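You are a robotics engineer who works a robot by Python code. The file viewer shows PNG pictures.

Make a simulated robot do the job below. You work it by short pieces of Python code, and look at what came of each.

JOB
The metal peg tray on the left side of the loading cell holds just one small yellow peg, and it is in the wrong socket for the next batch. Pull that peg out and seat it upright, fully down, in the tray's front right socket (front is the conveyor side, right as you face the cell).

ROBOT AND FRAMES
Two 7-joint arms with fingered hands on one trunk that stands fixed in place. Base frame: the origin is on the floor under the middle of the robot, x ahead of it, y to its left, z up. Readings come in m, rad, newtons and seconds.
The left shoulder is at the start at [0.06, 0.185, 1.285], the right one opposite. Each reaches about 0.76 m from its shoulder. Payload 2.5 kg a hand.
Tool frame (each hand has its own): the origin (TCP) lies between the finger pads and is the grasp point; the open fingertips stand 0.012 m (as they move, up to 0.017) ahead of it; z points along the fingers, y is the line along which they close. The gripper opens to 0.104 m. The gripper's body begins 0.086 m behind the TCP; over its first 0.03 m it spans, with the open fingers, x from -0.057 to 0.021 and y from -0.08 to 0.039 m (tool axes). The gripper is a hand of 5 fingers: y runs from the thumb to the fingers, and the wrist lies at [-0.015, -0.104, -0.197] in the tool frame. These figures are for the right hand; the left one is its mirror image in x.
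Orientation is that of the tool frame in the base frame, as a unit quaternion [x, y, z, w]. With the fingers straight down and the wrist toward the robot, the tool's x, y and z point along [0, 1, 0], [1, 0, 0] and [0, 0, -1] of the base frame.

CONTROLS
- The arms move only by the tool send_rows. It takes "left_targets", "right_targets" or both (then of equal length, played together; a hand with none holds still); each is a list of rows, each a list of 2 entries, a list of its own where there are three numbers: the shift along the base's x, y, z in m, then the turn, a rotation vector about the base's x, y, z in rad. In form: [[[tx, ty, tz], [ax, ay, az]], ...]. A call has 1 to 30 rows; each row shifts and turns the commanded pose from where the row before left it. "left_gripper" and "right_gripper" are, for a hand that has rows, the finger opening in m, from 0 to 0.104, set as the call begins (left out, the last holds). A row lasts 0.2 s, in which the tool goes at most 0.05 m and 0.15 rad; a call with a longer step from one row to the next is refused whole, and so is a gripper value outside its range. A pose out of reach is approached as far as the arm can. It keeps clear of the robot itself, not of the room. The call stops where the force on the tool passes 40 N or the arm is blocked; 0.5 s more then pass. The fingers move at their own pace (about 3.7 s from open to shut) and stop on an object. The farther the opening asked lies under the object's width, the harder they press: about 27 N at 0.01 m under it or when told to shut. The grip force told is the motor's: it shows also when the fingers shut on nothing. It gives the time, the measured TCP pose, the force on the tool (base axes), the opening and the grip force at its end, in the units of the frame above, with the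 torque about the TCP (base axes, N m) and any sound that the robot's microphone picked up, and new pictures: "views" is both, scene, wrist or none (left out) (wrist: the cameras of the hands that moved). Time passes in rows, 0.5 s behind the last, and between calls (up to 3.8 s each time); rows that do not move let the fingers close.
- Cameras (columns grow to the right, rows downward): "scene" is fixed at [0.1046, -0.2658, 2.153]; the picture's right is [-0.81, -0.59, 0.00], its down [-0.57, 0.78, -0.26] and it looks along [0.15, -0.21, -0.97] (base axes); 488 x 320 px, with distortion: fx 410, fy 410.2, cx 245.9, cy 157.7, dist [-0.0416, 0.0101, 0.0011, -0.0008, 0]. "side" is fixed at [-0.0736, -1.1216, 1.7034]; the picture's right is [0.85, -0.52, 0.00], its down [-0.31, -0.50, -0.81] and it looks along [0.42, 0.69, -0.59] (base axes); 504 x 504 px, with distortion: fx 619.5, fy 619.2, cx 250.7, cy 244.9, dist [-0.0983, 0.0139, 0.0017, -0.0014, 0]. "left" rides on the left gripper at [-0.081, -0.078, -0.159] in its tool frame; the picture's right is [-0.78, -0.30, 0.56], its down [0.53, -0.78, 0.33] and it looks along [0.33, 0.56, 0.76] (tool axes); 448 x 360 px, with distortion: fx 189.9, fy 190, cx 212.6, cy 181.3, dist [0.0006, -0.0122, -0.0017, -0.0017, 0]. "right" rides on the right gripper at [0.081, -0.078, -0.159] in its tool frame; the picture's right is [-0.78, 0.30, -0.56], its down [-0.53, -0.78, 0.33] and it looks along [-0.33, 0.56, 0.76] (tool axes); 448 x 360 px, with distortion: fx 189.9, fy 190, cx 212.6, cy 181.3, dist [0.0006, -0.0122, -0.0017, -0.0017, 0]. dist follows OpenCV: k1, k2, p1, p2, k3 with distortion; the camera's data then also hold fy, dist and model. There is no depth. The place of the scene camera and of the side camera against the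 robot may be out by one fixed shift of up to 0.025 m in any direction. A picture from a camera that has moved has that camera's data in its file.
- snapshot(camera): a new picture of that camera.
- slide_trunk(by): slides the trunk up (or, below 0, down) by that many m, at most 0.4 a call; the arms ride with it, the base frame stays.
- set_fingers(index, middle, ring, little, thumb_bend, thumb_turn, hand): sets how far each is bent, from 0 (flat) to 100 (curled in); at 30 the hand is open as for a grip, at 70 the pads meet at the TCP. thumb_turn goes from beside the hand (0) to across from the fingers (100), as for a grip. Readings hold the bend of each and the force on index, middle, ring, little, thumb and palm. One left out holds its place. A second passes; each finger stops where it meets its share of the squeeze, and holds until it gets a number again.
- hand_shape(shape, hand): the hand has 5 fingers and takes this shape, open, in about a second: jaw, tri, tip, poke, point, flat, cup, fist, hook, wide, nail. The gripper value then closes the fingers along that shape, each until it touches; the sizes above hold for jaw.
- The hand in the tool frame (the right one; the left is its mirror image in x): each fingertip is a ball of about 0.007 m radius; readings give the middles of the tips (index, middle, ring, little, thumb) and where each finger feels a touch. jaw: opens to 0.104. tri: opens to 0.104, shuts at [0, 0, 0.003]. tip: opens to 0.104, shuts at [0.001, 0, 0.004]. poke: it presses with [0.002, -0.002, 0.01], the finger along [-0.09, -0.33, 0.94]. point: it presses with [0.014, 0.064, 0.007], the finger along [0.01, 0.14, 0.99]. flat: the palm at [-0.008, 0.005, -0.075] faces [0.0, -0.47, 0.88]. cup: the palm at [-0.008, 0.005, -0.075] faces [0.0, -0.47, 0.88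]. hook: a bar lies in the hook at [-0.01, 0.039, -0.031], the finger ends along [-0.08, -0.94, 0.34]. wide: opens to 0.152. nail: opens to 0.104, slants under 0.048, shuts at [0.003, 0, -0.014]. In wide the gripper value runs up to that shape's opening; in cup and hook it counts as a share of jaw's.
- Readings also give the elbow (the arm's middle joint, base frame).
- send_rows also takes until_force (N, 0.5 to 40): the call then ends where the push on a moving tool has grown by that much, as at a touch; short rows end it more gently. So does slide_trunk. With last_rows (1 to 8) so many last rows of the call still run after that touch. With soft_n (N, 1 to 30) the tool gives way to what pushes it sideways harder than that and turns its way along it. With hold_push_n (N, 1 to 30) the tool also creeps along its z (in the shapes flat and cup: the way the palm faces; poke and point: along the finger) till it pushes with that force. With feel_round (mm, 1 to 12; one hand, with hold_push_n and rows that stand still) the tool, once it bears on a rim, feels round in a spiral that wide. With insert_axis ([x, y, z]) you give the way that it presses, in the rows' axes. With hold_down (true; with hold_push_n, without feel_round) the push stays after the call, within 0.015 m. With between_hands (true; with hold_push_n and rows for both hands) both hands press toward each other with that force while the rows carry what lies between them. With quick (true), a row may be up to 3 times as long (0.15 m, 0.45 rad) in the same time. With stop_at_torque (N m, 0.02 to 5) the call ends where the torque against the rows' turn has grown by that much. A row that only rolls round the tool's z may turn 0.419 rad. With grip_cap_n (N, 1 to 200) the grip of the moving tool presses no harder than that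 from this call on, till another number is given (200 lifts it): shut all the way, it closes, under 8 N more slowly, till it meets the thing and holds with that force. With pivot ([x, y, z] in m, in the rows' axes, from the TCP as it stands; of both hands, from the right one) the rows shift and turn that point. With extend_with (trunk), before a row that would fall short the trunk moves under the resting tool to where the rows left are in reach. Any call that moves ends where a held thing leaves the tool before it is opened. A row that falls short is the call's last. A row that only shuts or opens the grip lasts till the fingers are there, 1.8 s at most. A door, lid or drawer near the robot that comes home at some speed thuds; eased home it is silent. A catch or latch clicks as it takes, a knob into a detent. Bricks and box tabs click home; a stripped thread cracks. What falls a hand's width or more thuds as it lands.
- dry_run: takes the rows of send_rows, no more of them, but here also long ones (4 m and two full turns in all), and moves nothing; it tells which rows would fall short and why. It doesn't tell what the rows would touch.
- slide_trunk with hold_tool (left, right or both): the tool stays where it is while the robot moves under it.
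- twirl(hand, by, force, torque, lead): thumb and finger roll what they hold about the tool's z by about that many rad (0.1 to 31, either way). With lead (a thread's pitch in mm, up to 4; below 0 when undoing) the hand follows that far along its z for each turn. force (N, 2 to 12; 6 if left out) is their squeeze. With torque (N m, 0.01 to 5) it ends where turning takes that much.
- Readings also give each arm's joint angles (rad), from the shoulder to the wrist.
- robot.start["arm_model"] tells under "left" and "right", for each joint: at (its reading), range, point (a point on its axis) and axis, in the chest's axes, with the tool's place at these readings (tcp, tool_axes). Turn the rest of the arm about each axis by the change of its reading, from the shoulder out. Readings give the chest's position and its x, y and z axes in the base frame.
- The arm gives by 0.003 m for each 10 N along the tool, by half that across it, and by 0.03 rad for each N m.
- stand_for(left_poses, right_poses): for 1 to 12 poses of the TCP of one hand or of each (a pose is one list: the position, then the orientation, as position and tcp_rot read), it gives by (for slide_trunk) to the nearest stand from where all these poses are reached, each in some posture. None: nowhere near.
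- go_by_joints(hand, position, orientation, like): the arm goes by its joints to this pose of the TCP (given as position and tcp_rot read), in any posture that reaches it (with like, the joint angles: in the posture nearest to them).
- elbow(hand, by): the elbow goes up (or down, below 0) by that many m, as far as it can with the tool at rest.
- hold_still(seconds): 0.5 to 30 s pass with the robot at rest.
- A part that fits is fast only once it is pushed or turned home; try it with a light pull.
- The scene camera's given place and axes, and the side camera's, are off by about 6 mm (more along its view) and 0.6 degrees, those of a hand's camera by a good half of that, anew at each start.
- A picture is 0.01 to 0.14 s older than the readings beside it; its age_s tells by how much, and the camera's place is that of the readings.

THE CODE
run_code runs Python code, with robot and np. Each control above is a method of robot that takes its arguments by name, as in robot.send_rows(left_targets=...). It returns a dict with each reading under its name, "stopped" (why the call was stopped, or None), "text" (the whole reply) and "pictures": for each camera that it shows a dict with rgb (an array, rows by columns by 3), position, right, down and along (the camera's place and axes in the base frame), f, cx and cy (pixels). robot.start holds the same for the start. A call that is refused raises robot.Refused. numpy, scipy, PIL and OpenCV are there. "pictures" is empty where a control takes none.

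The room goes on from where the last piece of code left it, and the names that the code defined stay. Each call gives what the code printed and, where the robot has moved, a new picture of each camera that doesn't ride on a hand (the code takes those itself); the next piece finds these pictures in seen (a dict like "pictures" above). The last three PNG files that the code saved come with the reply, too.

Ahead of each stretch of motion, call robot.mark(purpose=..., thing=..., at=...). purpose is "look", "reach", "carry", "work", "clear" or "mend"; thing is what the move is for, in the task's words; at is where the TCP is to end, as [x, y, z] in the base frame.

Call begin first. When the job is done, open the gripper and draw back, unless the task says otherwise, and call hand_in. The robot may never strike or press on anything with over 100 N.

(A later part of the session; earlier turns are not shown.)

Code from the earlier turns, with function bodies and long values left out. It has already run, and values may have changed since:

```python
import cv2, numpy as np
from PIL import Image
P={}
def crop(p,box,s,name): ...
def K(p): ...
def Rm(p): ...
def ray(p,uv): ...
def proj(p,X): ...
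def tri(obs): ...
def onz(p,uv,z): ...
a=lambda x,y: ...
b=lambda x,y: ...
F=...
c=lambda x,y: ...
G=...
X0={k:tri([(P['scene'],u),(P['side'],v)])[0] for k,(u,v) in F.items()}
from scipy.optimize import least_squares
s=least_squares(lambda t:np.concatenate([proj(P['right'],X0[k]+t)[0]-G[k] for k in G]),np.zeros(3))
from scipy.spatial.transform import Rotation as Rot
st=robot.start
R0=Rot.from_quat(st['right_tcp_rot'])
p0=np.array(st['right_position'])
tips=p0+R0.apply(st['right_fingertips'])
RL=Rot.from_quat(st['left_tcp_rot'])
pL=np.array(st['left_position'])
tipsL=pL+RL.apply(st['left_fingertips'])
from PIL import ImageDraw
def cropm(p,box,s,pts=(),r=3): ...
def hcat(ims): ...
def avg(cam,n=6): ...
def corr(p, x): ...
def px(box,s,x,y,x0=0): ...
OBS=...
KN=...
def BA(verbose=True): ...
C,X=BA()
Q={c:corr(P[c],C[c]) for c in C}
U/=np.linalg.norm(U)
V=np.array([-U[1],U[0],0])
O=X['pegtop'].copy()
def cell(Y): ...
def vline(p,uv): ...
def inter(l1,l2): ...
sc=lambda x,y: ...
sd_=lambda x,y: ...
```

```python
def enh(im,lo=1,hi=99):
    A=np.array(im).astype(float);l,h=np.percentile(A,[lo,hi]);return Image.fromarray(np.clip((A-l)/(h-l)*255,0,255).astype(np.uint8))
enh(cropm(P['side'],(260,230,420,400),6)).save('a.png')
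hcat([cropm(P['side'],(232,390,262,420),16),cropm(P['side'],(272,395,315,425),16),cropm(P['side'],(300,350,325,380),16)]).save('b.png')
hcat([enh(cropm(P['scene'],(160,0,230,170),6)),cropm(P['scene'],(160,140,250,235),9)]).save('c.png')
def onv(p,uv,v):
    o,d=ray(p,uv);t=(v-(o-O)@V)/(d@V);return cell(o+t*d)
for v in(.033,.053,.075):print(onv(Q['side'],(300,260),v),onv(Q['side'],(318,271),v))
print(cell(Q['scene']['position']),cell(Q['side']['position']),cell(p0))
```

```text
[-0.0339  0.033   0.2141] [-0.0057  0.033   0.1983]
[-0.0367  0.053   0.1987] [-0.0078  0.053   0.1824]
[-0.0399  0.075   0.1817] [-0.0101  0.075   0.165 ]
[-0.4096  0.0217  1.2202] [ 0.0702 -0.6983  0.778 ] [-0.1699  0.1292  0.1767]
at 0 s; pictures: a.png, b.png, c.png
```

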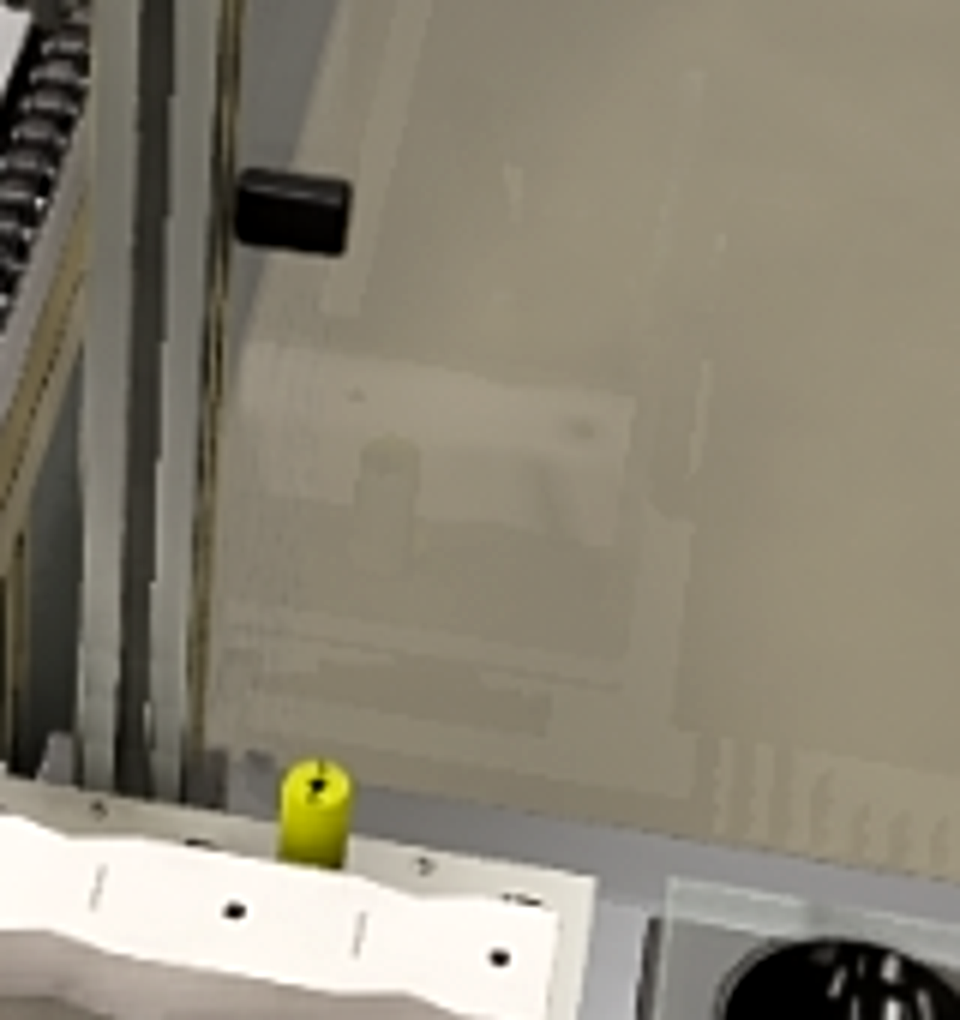

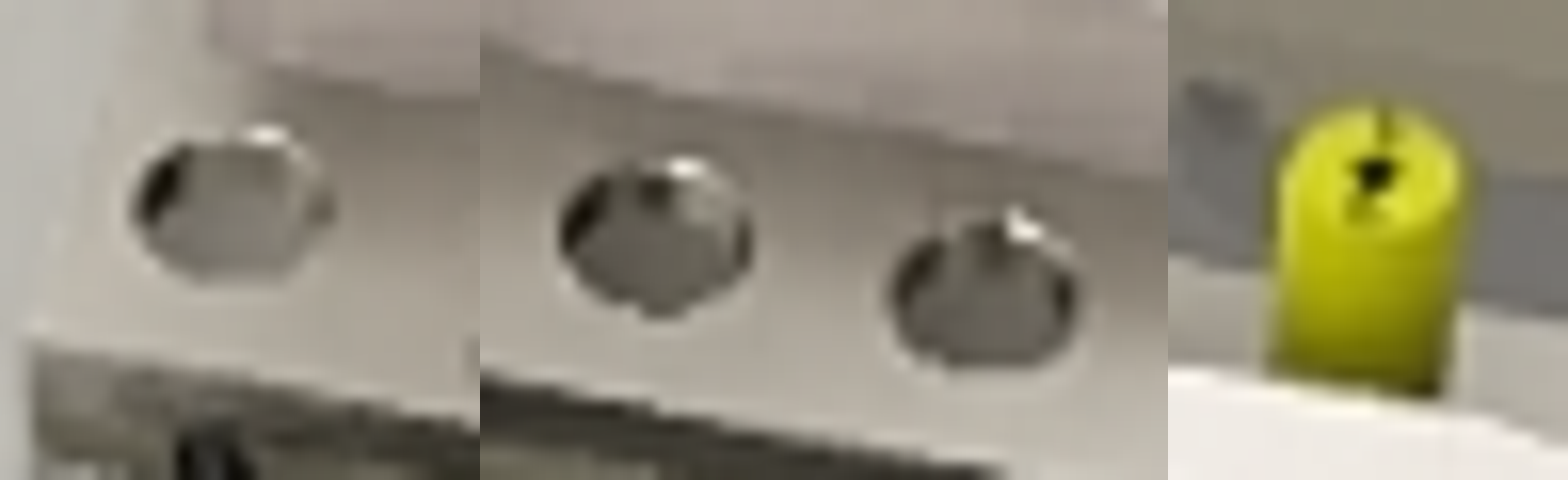

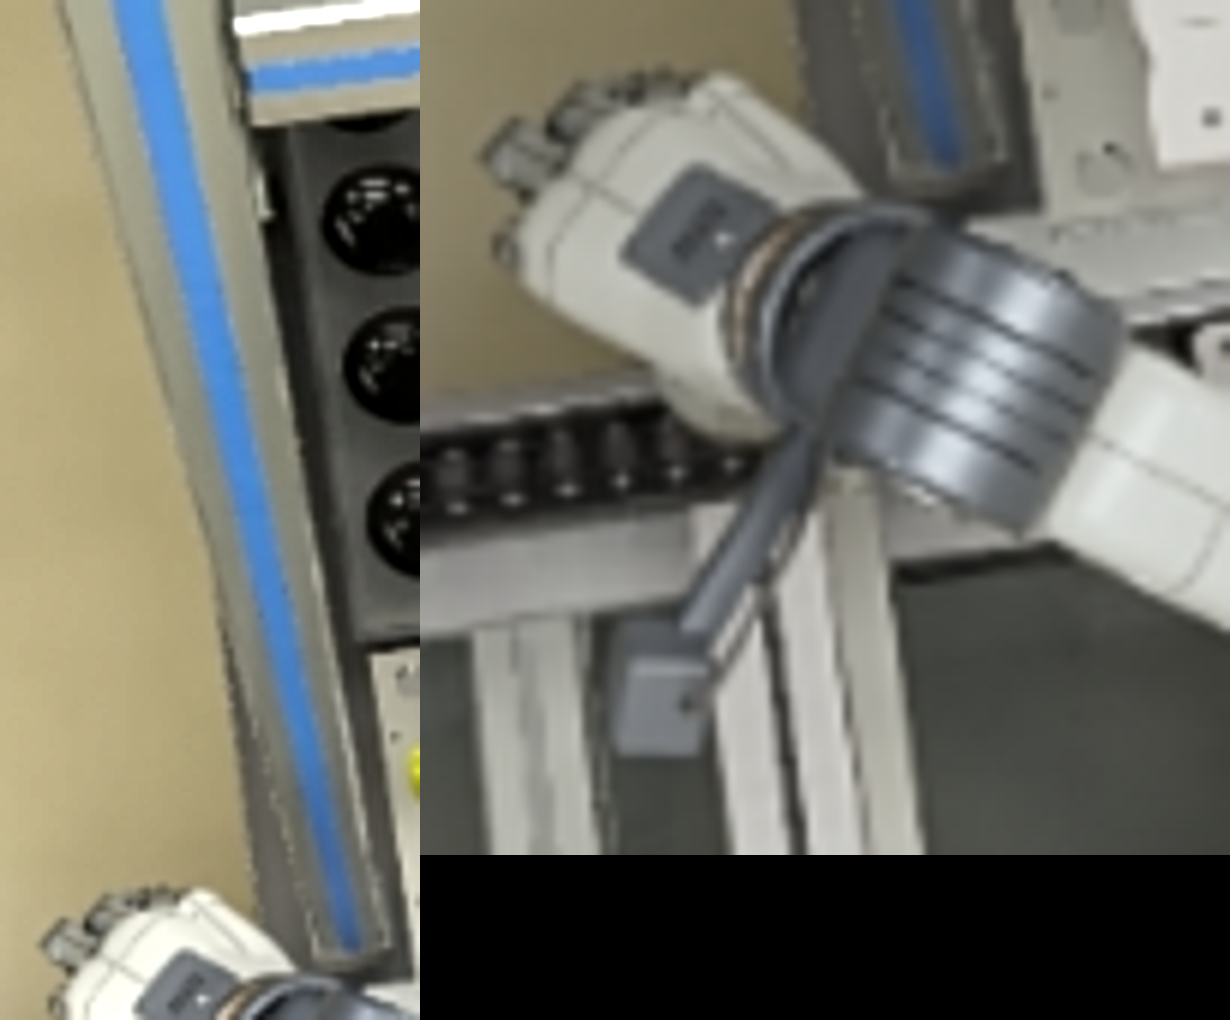

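```python
print(cell(onz(Q['side'],px((260,230),6,390,457),X['pegtop'][2])), cell(onz(Q['side'],px((260,230),6,581,429),X['R1'][2])))
for e in [(615,752),(700,755),(710,655),(620,620),(680,630),(800,430)]:
    print(e,[R0.inv().apply(onz(Q['scene'],px((160,140),9,*e,420),z)-p0) for z in (1.26,1.285)])
yawU=np.arctan2(U[1],U[0])
RD=Rot.from_quat([.70711,.70711,0,0])
def ori(psi,roll=0,pitch=0):
    return Rot.from_euler('z',yawU+np.radians(psi))*Rot.from_euler('x',np.radians(roll))*Rot.from_euler('y',-np.radians(pitch))*RD
def W(u,v,h):return O+u*U+v*V+np.array([0,0,h])
for psi,roll in [(0,0),(15,0),(25,0),(35,0),(45,0),(25,10),(35,10),(15,25)]:
    R=ori(psi,roll)
    print(psi,roll,'cam',cell(W(0,0,.035)+R.apply([.081,-.078,-.159])),robot.stand_for(right_poses=[list(W(*q))+list(R.as_quat()) for q in [(0,0,.035),(0,0,.1),(-.092,-.075,.035)]])['text'])
```

```text
[0.0002 0.1359 0.0406] [0.0535 0.2088 0.    ]
(615, 752) [array([ 0.1042, -0.0845, -0.1605]), array([ 0.104 , -0.0891, -0.1855])]
(700, 755) [array([ 0.0929, -0.1013, -0.1605]), array([ 0.093 , -0.1054, -0.1855])]
(710, 655) [array([ 0.0727, -0.0886, -0.1606]), array([ 0.0734, -0.0931, -0.1856])]
(620, 620) [array([ 0.0788, -0.0661, -0.1606]), array([ 0.0794, -0.0711, -0.1856])]
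(680, 630) [array([ 0.0722, -0.0792, -0.1606]), array([ 0.073 , -0.0839, -0.1856])]
(800, 430) [array([ 0.0168, -0.0728, -0.1608]), array([ 0.0191, -0.0777, -0.1857])]
0 0 cam [-0.078  0.081  0.194] by: 0.0
15 0 cam [-0.0963  0.0581  0.194 ] by: -0.1
25 0 cam [-0.1049  0.0404  0.194 ] by: -0.1
35 0 cam [-0.1104  0.0216  0.194 ] by: -0.1
45 0 cam [-0.1124  0.0021  0.194 ] by: -0.1
25 10 cam [-0.0927  0.0143  0.2056] by: -0.1
35 10 cam [-0.0938 -0.002   0.2056] by: -0.1
15 25 cam [-0.077  -0.0142  0.2133] by: -0.1
at 0 s; pictures: scene, side
```

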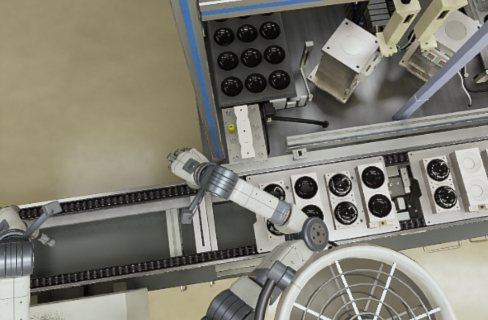

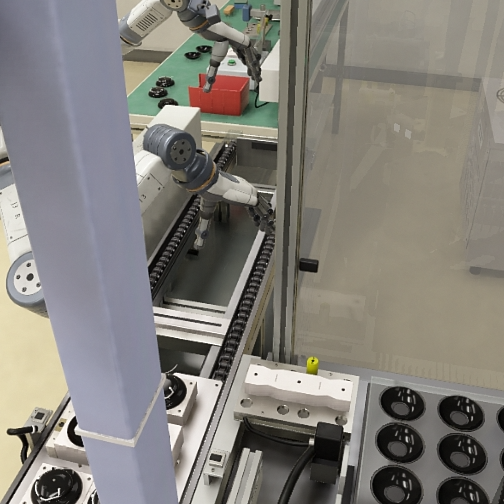

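```python
from scipy.interpolate import CubicSpline, PchipInterpolator
def mkpath(wps,n,ease=True):
    wps=np.array(wps,float);s=np.r_[0,np.cumsum(np.linalg.norm(np.diff(wps[:,:3],axis=0),axis=1))];s/=s[-1]
    f=PchipInterpolator(s,wps);t=np.linspace(0,1,n+1)[1:]
    if ease:t=.5*t+.5*(3*t*t-2*t**3)
    return [(W(*q[:3]),ori(q[3])) for q in f(t)]
def torows(p,R,path):
    rows=[]
    for q,S in path:
        rows.append([list(map(float,q-p)),list(map(float,(S*R.inv()).as_rotvec()))]);p,R=q,S
    return rows
def boxpts(lo,hi,n=9):return np.array(np.meshgrid(*[np.linspace(l,h,n) for l,h in zip(lo,hi)])).reshape(3,-1).T
def clear(p,R,ymax=.074):
    out=[]
    for pts in (boxpts([-.058,-.08,-.13],[.024,ymax,.01]),boxpts([.06,-.105,-.19],[.105,-.06,-.14]),boxpts([-.06,-.15,-.24],[.065,-.062,-.14])):
        Y=p+R.apply(pts)-O;u=Y@U;v=Y@V
        d=np.hypot(np.maximum(0,np.maximum(-.076-u,u+.034)),np.maximum(0,np.maximum(.032-v,v-.075)))
        out.append(min(d.min(),np.where((u>-.036),np.abs(.068-v),1).min()))
    return np.round(out,3)
c0=cell(p0)
wps=[[*c0,45.28],[-.195,.08,.172,42],[-.195,.01,.16,38],[-.16,-.055,.14,35],[-.09,-.062,.115,35],[-.04,-.035,.095,35]]
path=mkpath(wps,16)
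for p,R in path+[(W(0,0,.035),ori(35))]:print(cell(p),clear(p,R),clear(p,R,.055))
rows=torows(p0,R0,path+[(W(0,0,.07),ori(35)),(W(0,0,.035),ori(35)),(W(0,0,.1),ori(35)),(W(-.092,-.075,.1),ori(15)),(W(-.092,-.075,.035),ori(15))])
print(robot.dry_run(right_targets=rows)['text'])
```

```text
[-0.178   0.1186  0.176 ] [0.045 0.192 0.104] [0.045 0.192 0.104]
[-0.1873  0.1046  0.1747] [0.041 0.199 0.116] [0.041 0.199 0.116]
[-0.1942  0.0876  0.1729] [0.031 0.204 0.127] [0.039 0.204 0.127]
[-0.195   0.0673  0.1703] [0.025 0.204 0.136] [0.039 0.204 0.136]
[-0.195   0.0438  0.1666] [0.025 0.204 0.148] [0.04  0.204 0.148]
[-0.195   0.0191  0.162 ] [0.028 0.203 0.163] [0.047 0.203 0.163]
[-0.1926 -0.0062  0.1564] [0.042 0.202 0.178] [0.061 0.202 0.178]
[-0.1811 -0.0338  0.1497] [0.05  0.196 0.186] [0.069 0.196 0.186]
[-0.1648 -0.0527  0.1423] [0.048 0.186 0.183] [0.067 0.186 0.183]
[-0.1462 -0.0578  0.1344] [0.036 0.171 0.171] [0.055 0.171 0.171]
[-0.1216 -0.0606  0.1259] [0.03  0.151 0.152] [0.044 0.151 0.152]
[-0.0977 -0.0619  0.1178] [0.032 0.132 0.134] [0.043 0.132 0.134]
[-0.0787 -0.0603  0.1107] [0.03  0.115 0.118] [0.041 0.115 0.118]
[-0.0628 -0.0528  0.1044] [0.029 0.098 0.101] [0.034 0.098 0.101]
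[-0.0499 -0.0434  0.0991] [0.029 0.082 0.085] [0.029 0.082 0.085]
[-0.04  -0.035  0.095] [0.029 0.069 0.072] [0.028 0.069 0.072]
[0.    0.    0.035] [0.006 0.016 0.019] [0.017 0.016 0.019]
every row is in reach
right fingertips at the last pose, as now bent (base frame): [[0.306, -0.594, 0.953], [0.298, -0.609, 0.952], [0.29, -0.624, 0.956], [0.28, -0.636, 0.975], [0.202, -0.54, 0.954]]
at 0 s; pictures: scene, side
```

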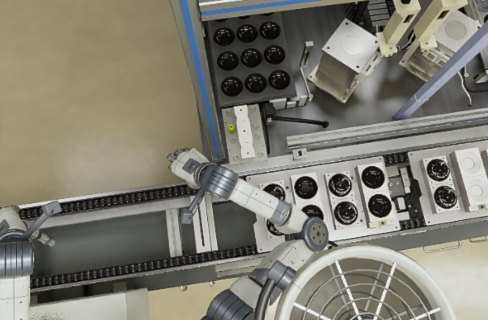

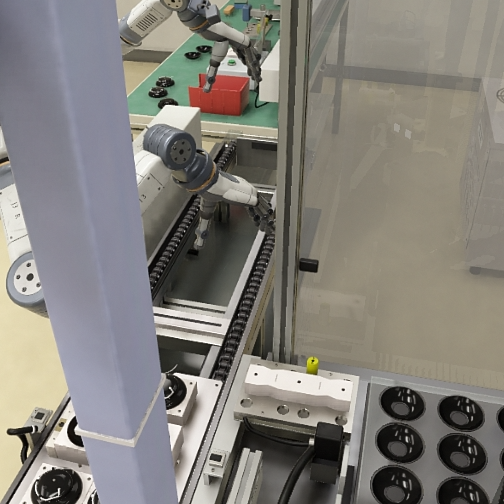

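```python
cmd=[p0.copy(),R0]
def show(r):
    print('stopped',r['stopped'],'t',r['clock'])
    print('\n'.join(l for l in r['text'].split('\n') if not l.startswith('left')))
    print('cell',cell(np.array(r['right_position'])))
def go(path,**kw):
    global last
    r=robot.send_rows(right_targets=torows(cmd[0],cmd[1],path),**kw)
    if r['stopped']:cmd[:]=[np.array(r['right_position']),Rot.from_quat(r['right_tcp_rot'])]
    else:cmd[:]=[path[-1][0].copy(),path[-1][1]]
    last=r;show(r);return r
robot.mark(purpose='reach',thing='yellow peg',at=list(map(float,W(0,0,.036))))
r=robot.hand_shape(shape='tri',hand='right');print(r['right_fingertips'])
r=go(path,right_gripper=.04)
S1={k:avg(k) for k in('right','side','scene')};r1=r
def tipsof(r):return np.array(r['right_position'])+Rot.from_quat(r['right_tcp_rot']).apply(r['right_fingertips'])
cropm(S1['right'],(0,0,448,360),3,proj(corr(S1['right'],C['right']),list(X.values())+list(tipsof(r)))).save('a.png')
cropm(S1['side'],(160,220,400,450),4,proj(Q['side'],tipsof(r))).save('b.png')
```

```text
[[0.0087, 0.0573, 0.0038], [-0.0092, 0.0595, 0.0035], [-0.0248, -0.0077, -0.0497], [-0.0378, -0.0083, -0.0562], [0.0004, -0.0594, 0.0016]]
stopped None t 4.6
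clock: 4.6
right_position: [0.3175, -0.5794, 1.0174]
right_tcp_rot: [0.767, 0.641, -0.001, 0.001]
right_ft_force: [-0.2, 0.1, 0.6]
right_moment: [0.01, -0.02, 0.01]
right_grip_width: 0.0403
right_grip_force: 0.0
right_shape: tri
right_bend: [54.0, 55.0, 95.0, 96.0, 53.0, 100.0]
right_finger forces: [0.1, 0.1, 0.0, 0.1, 0.0, 0.1]
right_fingertips: [[0.0089, 0.0269, 0.0043], [-0.0089, 0.028, 0.0031], [-0.0247, -0.0071, -0.0546], [-0.0357, -0.0078, -0.0625], [0.0001, -0.0279, 0.0026]]
right_joint angles: [-0.337, 0.934, 0.915, 1.438, 1.155, -1.318, -0.459]
right_elbow: [0.0264, -0.4088, 1.1405]
right joints allow a turn about the tool's z of: [1.92, -0.873]
trunk travel left (down, up): [-0.68, 0.26]
chest position: [0.0005, -0.0001, 1.2857]
chest axes: [[1.0, 0.0, 0.0], [0.0, 1.0, 0.0], [0.0, 0.0, 1.0]]
cell [-0.0392 -0.036   0.0949]
at 5 s; pictures: scene, side, a.png, b.png
```

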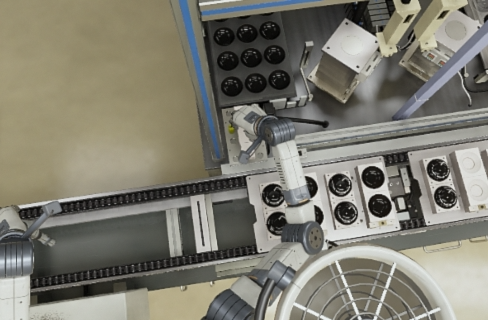

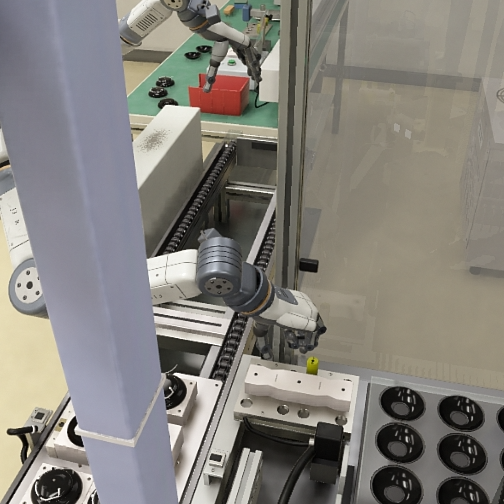

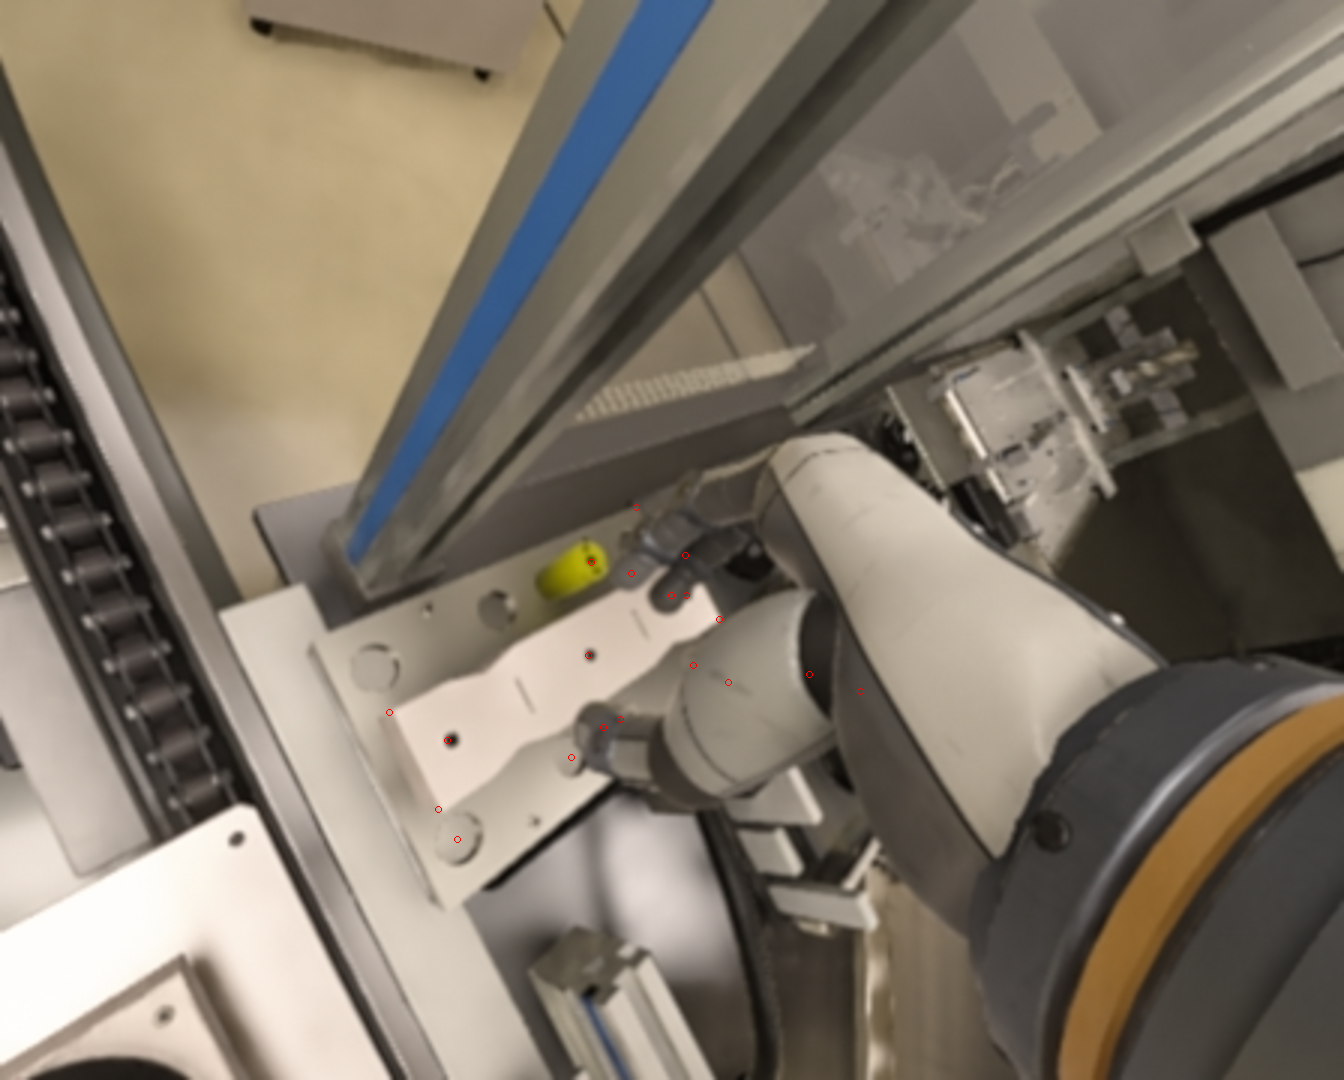

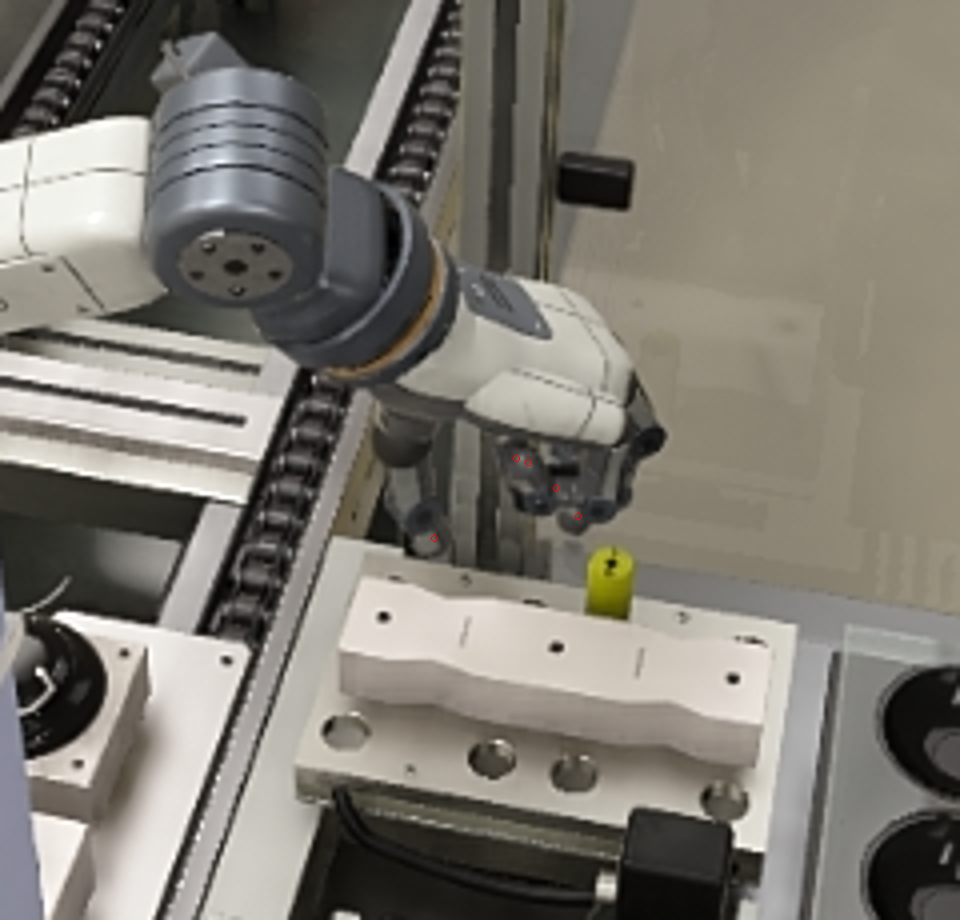

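```python
cropm(S1['right'],(105,170,235,305),9).save('a.png')
enh(cropm(S1['side'],(250,325,335,385),14)).save('b.png')
cropm(S1['scene'],(215,100,275,150),14).save('c.png')
```

```text
at 5 s; pictures: a.png, b.png, c.png
```

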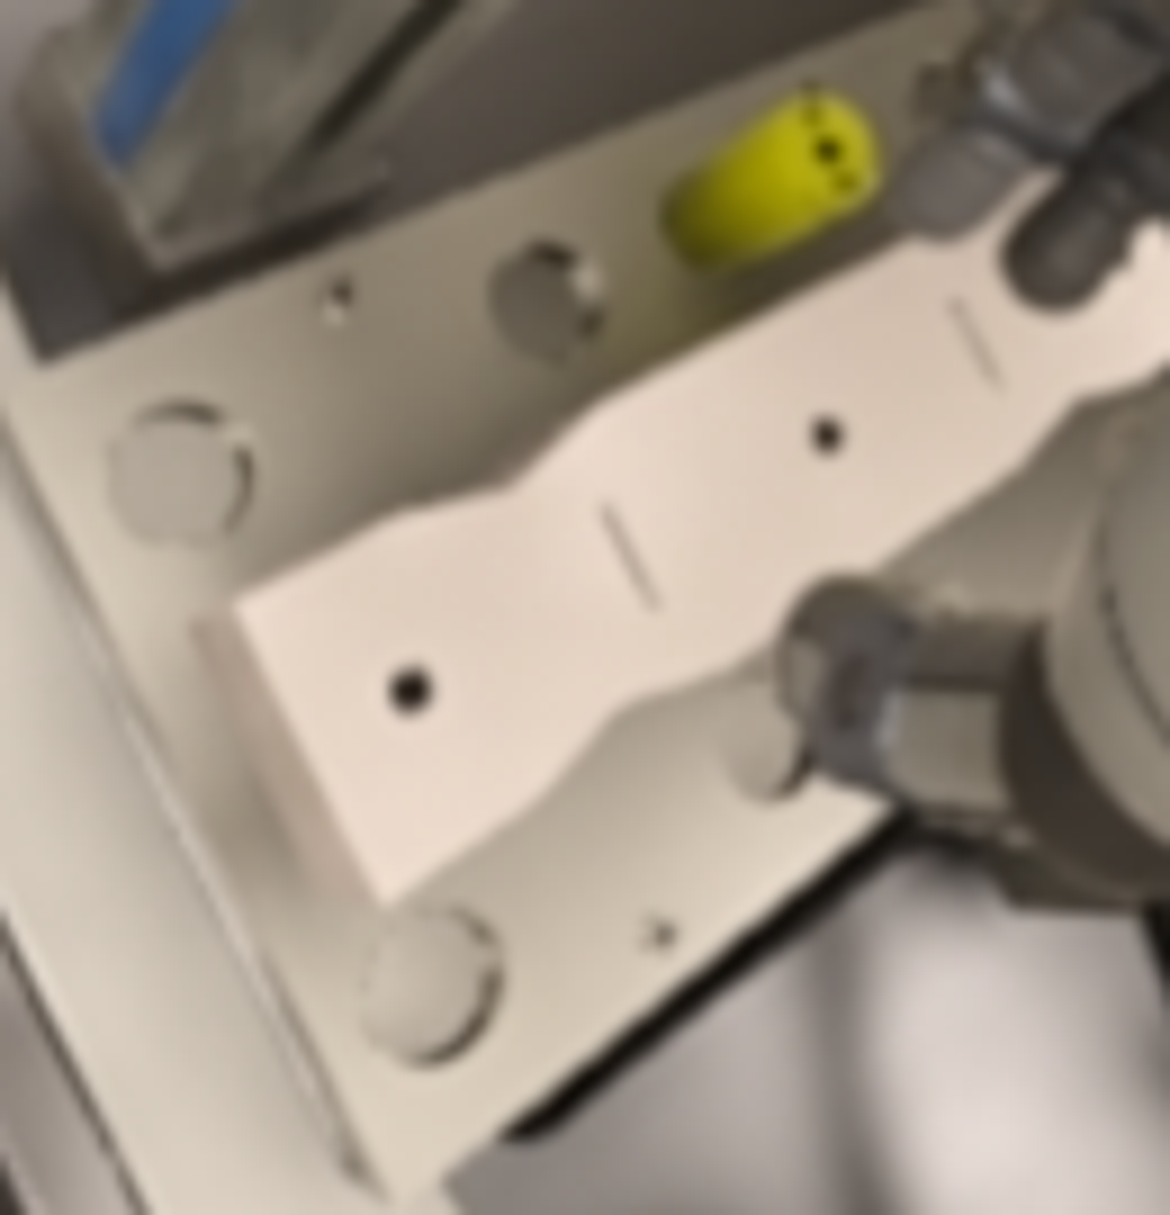

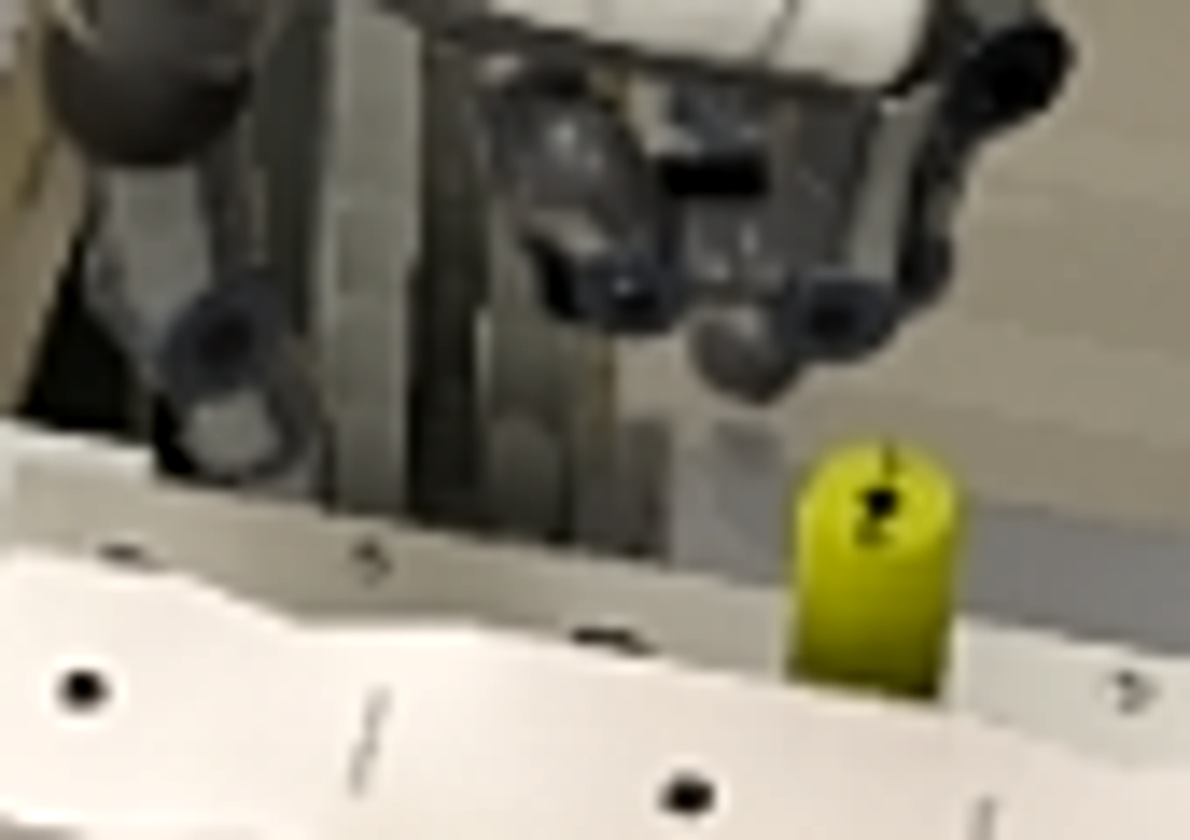

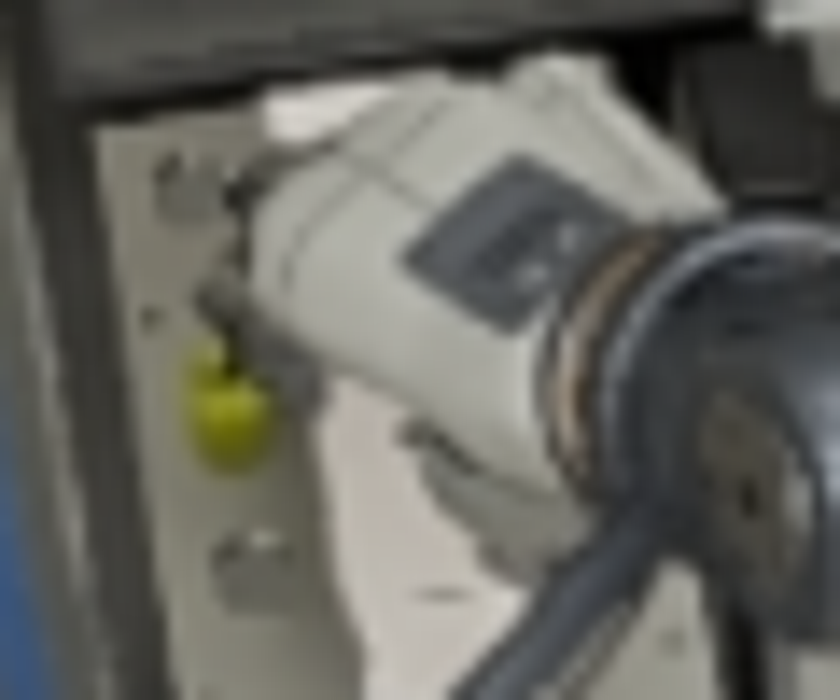

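```python
h=lambda x,y:px((105,170),9,x,y)
for n,xy,s in [('pegtop',(827,150),.3),('ribF',(410,690),.3),('ribM',(826,435),.3),('R1',(432,984),.4),('ribFL',(234,605),.5),('ribFR',(386,905),.6)]:OBS.append(('right',S1['right'],n,h(*xy),s))
g=lambda x,y:px((250,325),14,x,y)
OBS+=[('right',S1['right'],'hL',h(337,298),.4),('side',P['side'],'hL',g(370,560),.4),('right',S1['right'],'hR',h(657,935),.4),('side',P['side'],'hR',b(316,494),.4)]
t1=tipsof(r1)
KN+=[('right',S1['right'],t1[0],h(938,192),.7),('right',S1['right'],t1[1],h(1055,260),.5),('side',P['side'],t1[1],g(752,342),.7),('side',P['side'],t1[4],g(255,425),1)]
C,X=BA();Q={c:corr(P[c],C[c]) for c in C}
U=X['ribB']-X['ribF'];U[2]=0;U/=np.linalg.norm(U);V=np.array([-U[1],U[0],0]);print(np.degrees(np.arctan2(U[1],U[0])))
O=X['pegtop'].copy();O[2]=X['R1'][2]
for n in X:print(n,cell(X[n]))
q1=corr(S1['right'],C['right'])
for n,xy in [('L1',(181,473)),('L2',(548,301)),('ribedge',(850,272))]:print(n,cell(onz(q1,h(*xy),X['ribF'][2] if n=='ribedge' else O[2])))
def circ(c,r,n=16):return [c+r*np.array([np.cos(t),np.sin(t),0]) for t in np.linspace(0,2*np.pi,n,endpoint=False)]
pts=circ(O,.009)+circ(X['pegtop'],.009)+circ(X['R1'],.0095)
cropm(S1['right'],(105,170,235,305),9,proj(q1,pts),2).save('a.png')
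cropm(P['side'],(230,345,330,420),12,proj(Q['side'],pts),2).save('b.png')
for e in [(800,0),(575,0),(975,0)]:
    l=vline(q1,px((0,0),3,*e));print(e,inter(l,vline(Q['side'],sd_(586,400))),inter(l,vline(Q['scene'],sc(368,500))))
```

```text
cost 14.724365031614322 75 {'scene': array([ 0.0117, -0.0029,  0.0095,  0.005 , -0.005 , -0.0025]), 'side': array([-0.0004,  0.0021, -0.002 ,  0.0029, -0.0015, -0.0037]), 'right': array([ 0.0001,  0.0008,  0.0001,  0.0006, -0.0015,  0.0053])}
R1 [ 0.2534 -0.5709  0.9235] [0.0007 0.0007 0.0013]
R2 [ 0.2946 -0.6135  0.9236] [0.0009 0.0009 0.0013]
R3 [ 0.3181 -0.6364  0.9236] [0.001  0.001  0.0013]
R4 [ 0.3598 -0.6783  0.9236] [0.0011 0.001  0.0013]
hL [ 0.3379 -0.5287  0.9235] [0.0009 0.0007 0.0017]
hR [ 0.2645 -0.6012  0.9238] [0.0007 0.0007 0.0014]
pegtop [ 0.3721 -0.5823  0.9631] [0.0008 0.0006 0.0012]
ribB [ 0.3841 -0.6481  0.9501] [0.001  0.0009 0.0011]
ribBL [ 0.4073 -0.6441  0.9502] [0.0013 0.0012 0.0019]
ribBR [ 0.379  -0.6721  0.9504] [0.0011 0.001  0.0016]
ribF [ 0.2847 -0.5486  0.9502] [0.0006 0.0006 0.0011]
ribFL [ 0.2891 -0.5252  0.9498] [0.0007 0.0007 0.0014]
ribFR [ 0.2611 -0.5535  0.9489] [0.0007 0.0007 0.0013]
ribM [ 0.3343 -0.5982  0.9501] [0.0007 0.0006 0.0011]
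trayBL [ 0.4404 -0.6224  0.9235] [0.0013 0.0011 0.0013]
trayBR [ 0.3575 -0.7054  0.9236] [0.0011 0.0011 0.0013]
-45.03597211543851
R1 [-0.0919 -0.076   0.    ]
R2 [-0.0326 -0.0769  0.0001]
R3 [ 0.0002 -0.0765  0.0002]
R4 [ 0.0593 -0.0766  0.0001]
hL [-0.0621  0.0137  0.0001]
hR [-0.0625 -0.0895  0.0004]
pegtop [0.     0.     0.0396]
ribB [ 0.0551 -0.038   0.0266]
ribBL [ 0.0686 -0.0188  0.0267]
ribBR [ 0.0685 -0.0586  0.0269]
ribF [-0.0855 -0.038   0.0267]
ribFL [-0.099  -0.0184  0.0264]
ribFR [-0.0987 -0.0582  0.0254]
ribM [-0.0154 -0.038   0.0267]
trayBL [0.0767 0.0199 0.0001]
trayBR [ 0.0768 -0.0973  0.0002]
L1 [-0.0914  0.0003  0.    ]
L2 [-0.0329  0.      0.    ]
ribedge [ 0.0021 -0.018   0.0267]
(800, 0) [-0.0736  0.0365] [-0.0787  0.0331]
(575, 0) [-0.0786  0.0629] [-0.1077  0.0322]
(975, 0) [-0.0708  0.0218] [-0.0428  0.0344]
at 5 s; pictures: a.png, b.png
```

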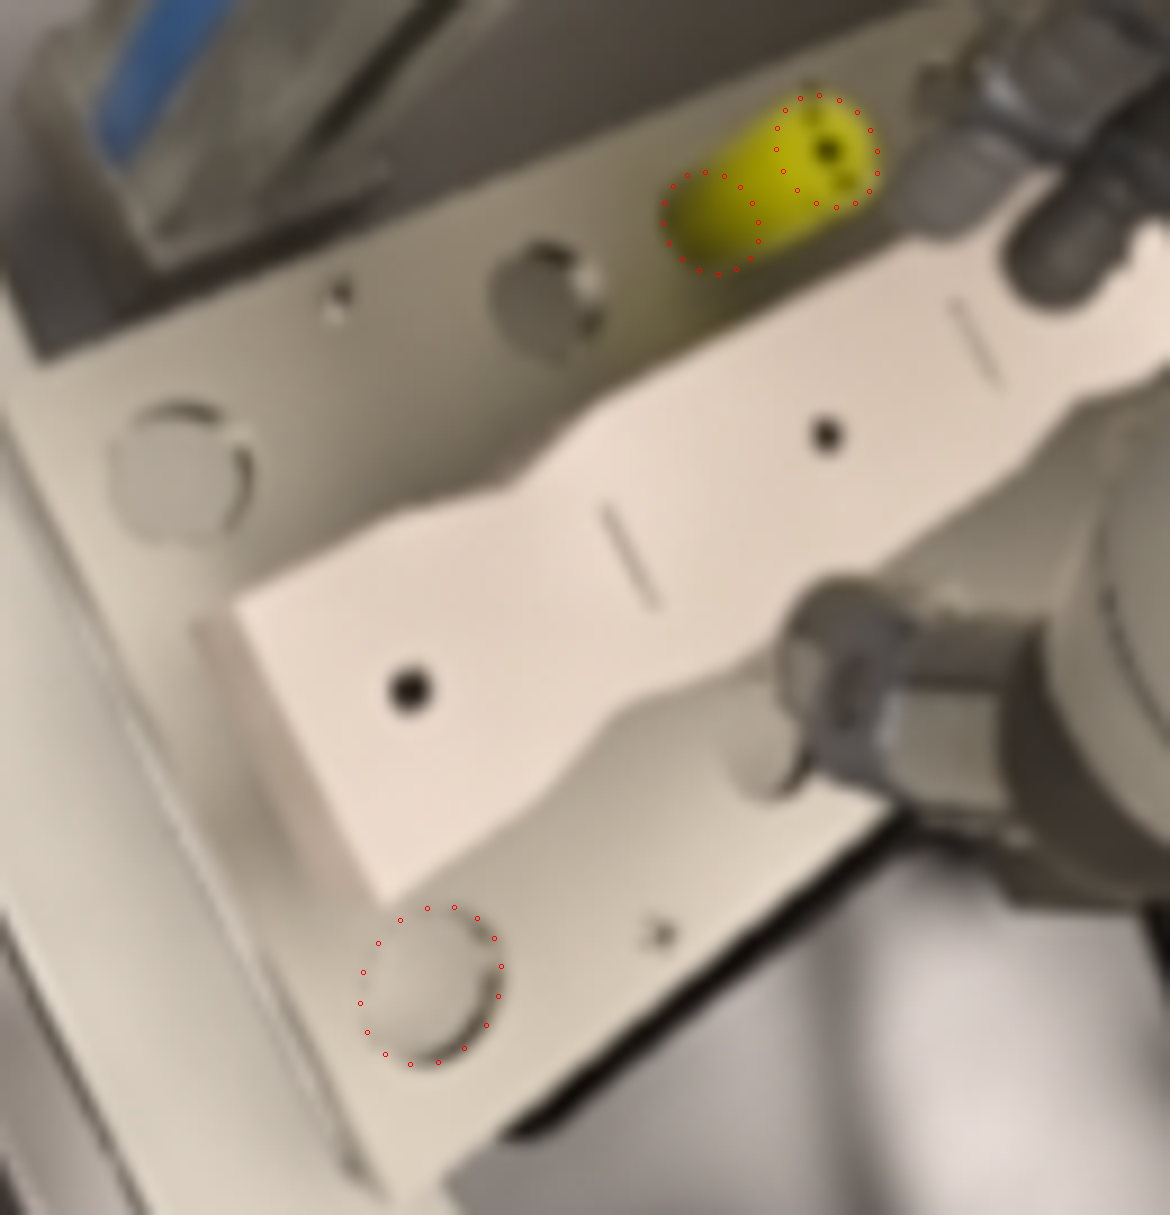

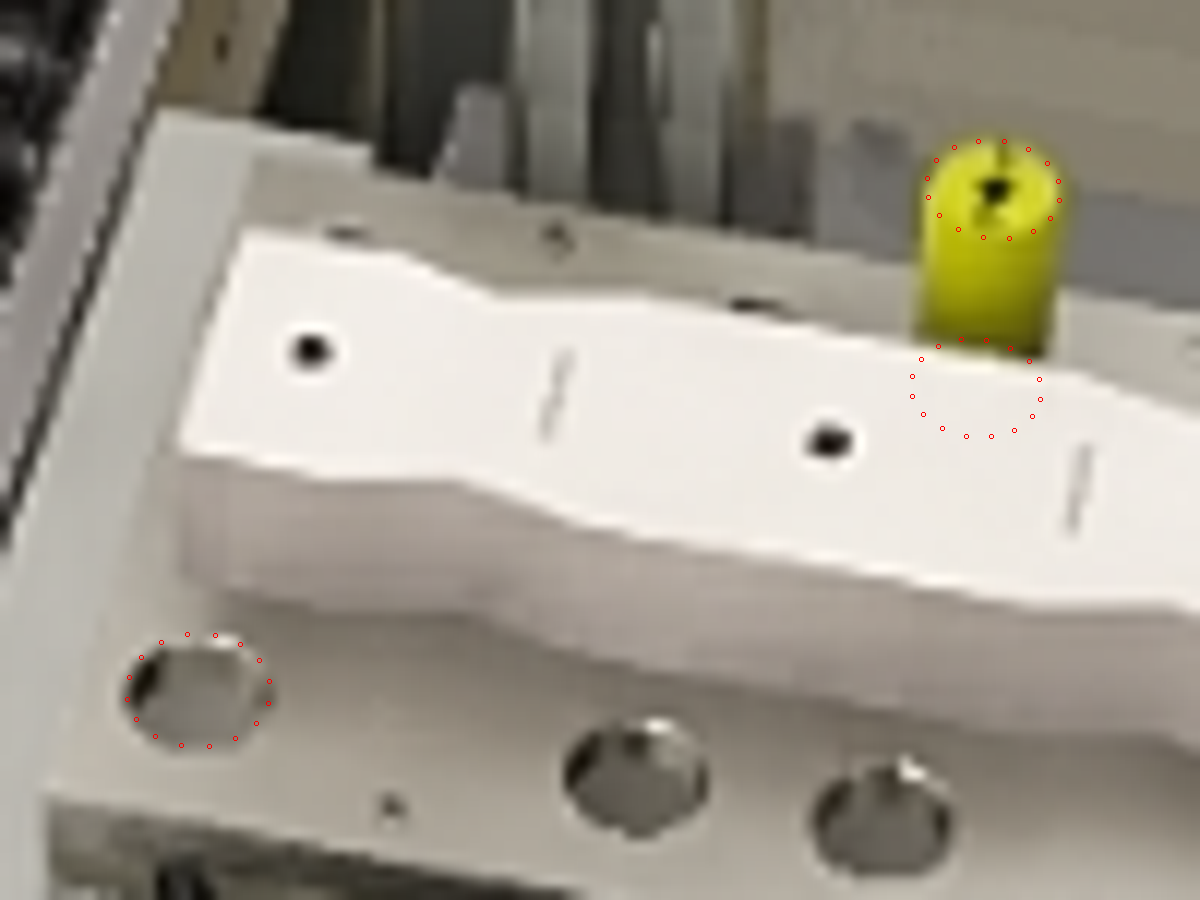

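```python
yawU=np.arctan2(U[1],U[0])
robot.mark(purpose='reach',thing='yellow peg',at=list(map(float,W(0,0,.035))))
path=mkpath([[*cell(cmd[0]),35],[-.015,-.012,.08,30],[-.0005,0,.058,27],[-.0005,0,.035,27]],16)
print([clear(p,R,.06) for p,R in path[-8::3]])
r=go(path,right_gripper=.033,until_force=4)
S2={k:avg(k) for k in('right','side')};r2=r
cropm(S2['right'],(80,140,300,330),5,proj(corr(S2['right'],C['right']),list(X.values())+list(tipsof(r)))).save('a.png')
cropm(S2['side'],(240,300,360,420),8,proj(Q['side'],tipsof(r))).save('b.png')
print([cell(t) for t in tipsof(r)])
```

```text
[array([0.022, 0.015, 0.017]), array([0.019, 0.008, 0.01 ]), array([0.019, 0.008, 0.01 ])]
stopped None t 8.7
clock: 8.7
right_position: [0.3727, -0.5832, 0.958]
right_tcp_rot: [0.808, 0.59, -0.003, 0.0]
right_ft_force: [0.1, 0.5, 1.2]
right_moment: [-0.02, -0.02, 0.03]
right_grip_width: 0.0326
right_grip_force: 0.1
right_shape: tri
right_bend: [57.0, 57.0, 95.0, 96.0, 57.0, 100.0]
right_finger forces: [0.0, 0.0, 0.0, 0.0, 0.4, 0.0]
right_fingertips: [[0.0093, 0.0239, 0.0043], [-0.0089, 0.0244, 0.0036], [-0.0247, -0.0071, -0.0546], [-0.0369, -0.0085, -0.0615], [-0.0003, -0.025, 0.003]]
right_touch: [-, -, -, -, [-0.0049, -0.0271, 0.0081]]
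right_joint angles: [-0.129, 0.956, 0.545, 1.262, 1.044, -1.073, -0.291]
right_elbow: [0.0568, -0.4107, 1.1369]
right joints allow a turn about the tool's z of: [2.269, -0.698]
trunk travel left (down, up): [-0.68, 0.26]
chest position: [-0.0003, -0.0004, 1.2846]
chest axes: [[1.0, 0.0, 0.0], [0.0, 1.0, 0.0], [0.0, 0.0, 1.0]]
cell [ 0.0011 -0.0002  0.0345]
[array([0.0181, 0.019 , 0.0301]), array([0.0269, 0.003 , 0.0309]), array([ 0.0062, -0.0251,  0.0893]), array([ 0.0106, -0.0365,  0.0962]), array([-0.021 , -0.012 ,  0.0316])]
at 9 s; pictures: scene, side, a.png, b.png
```

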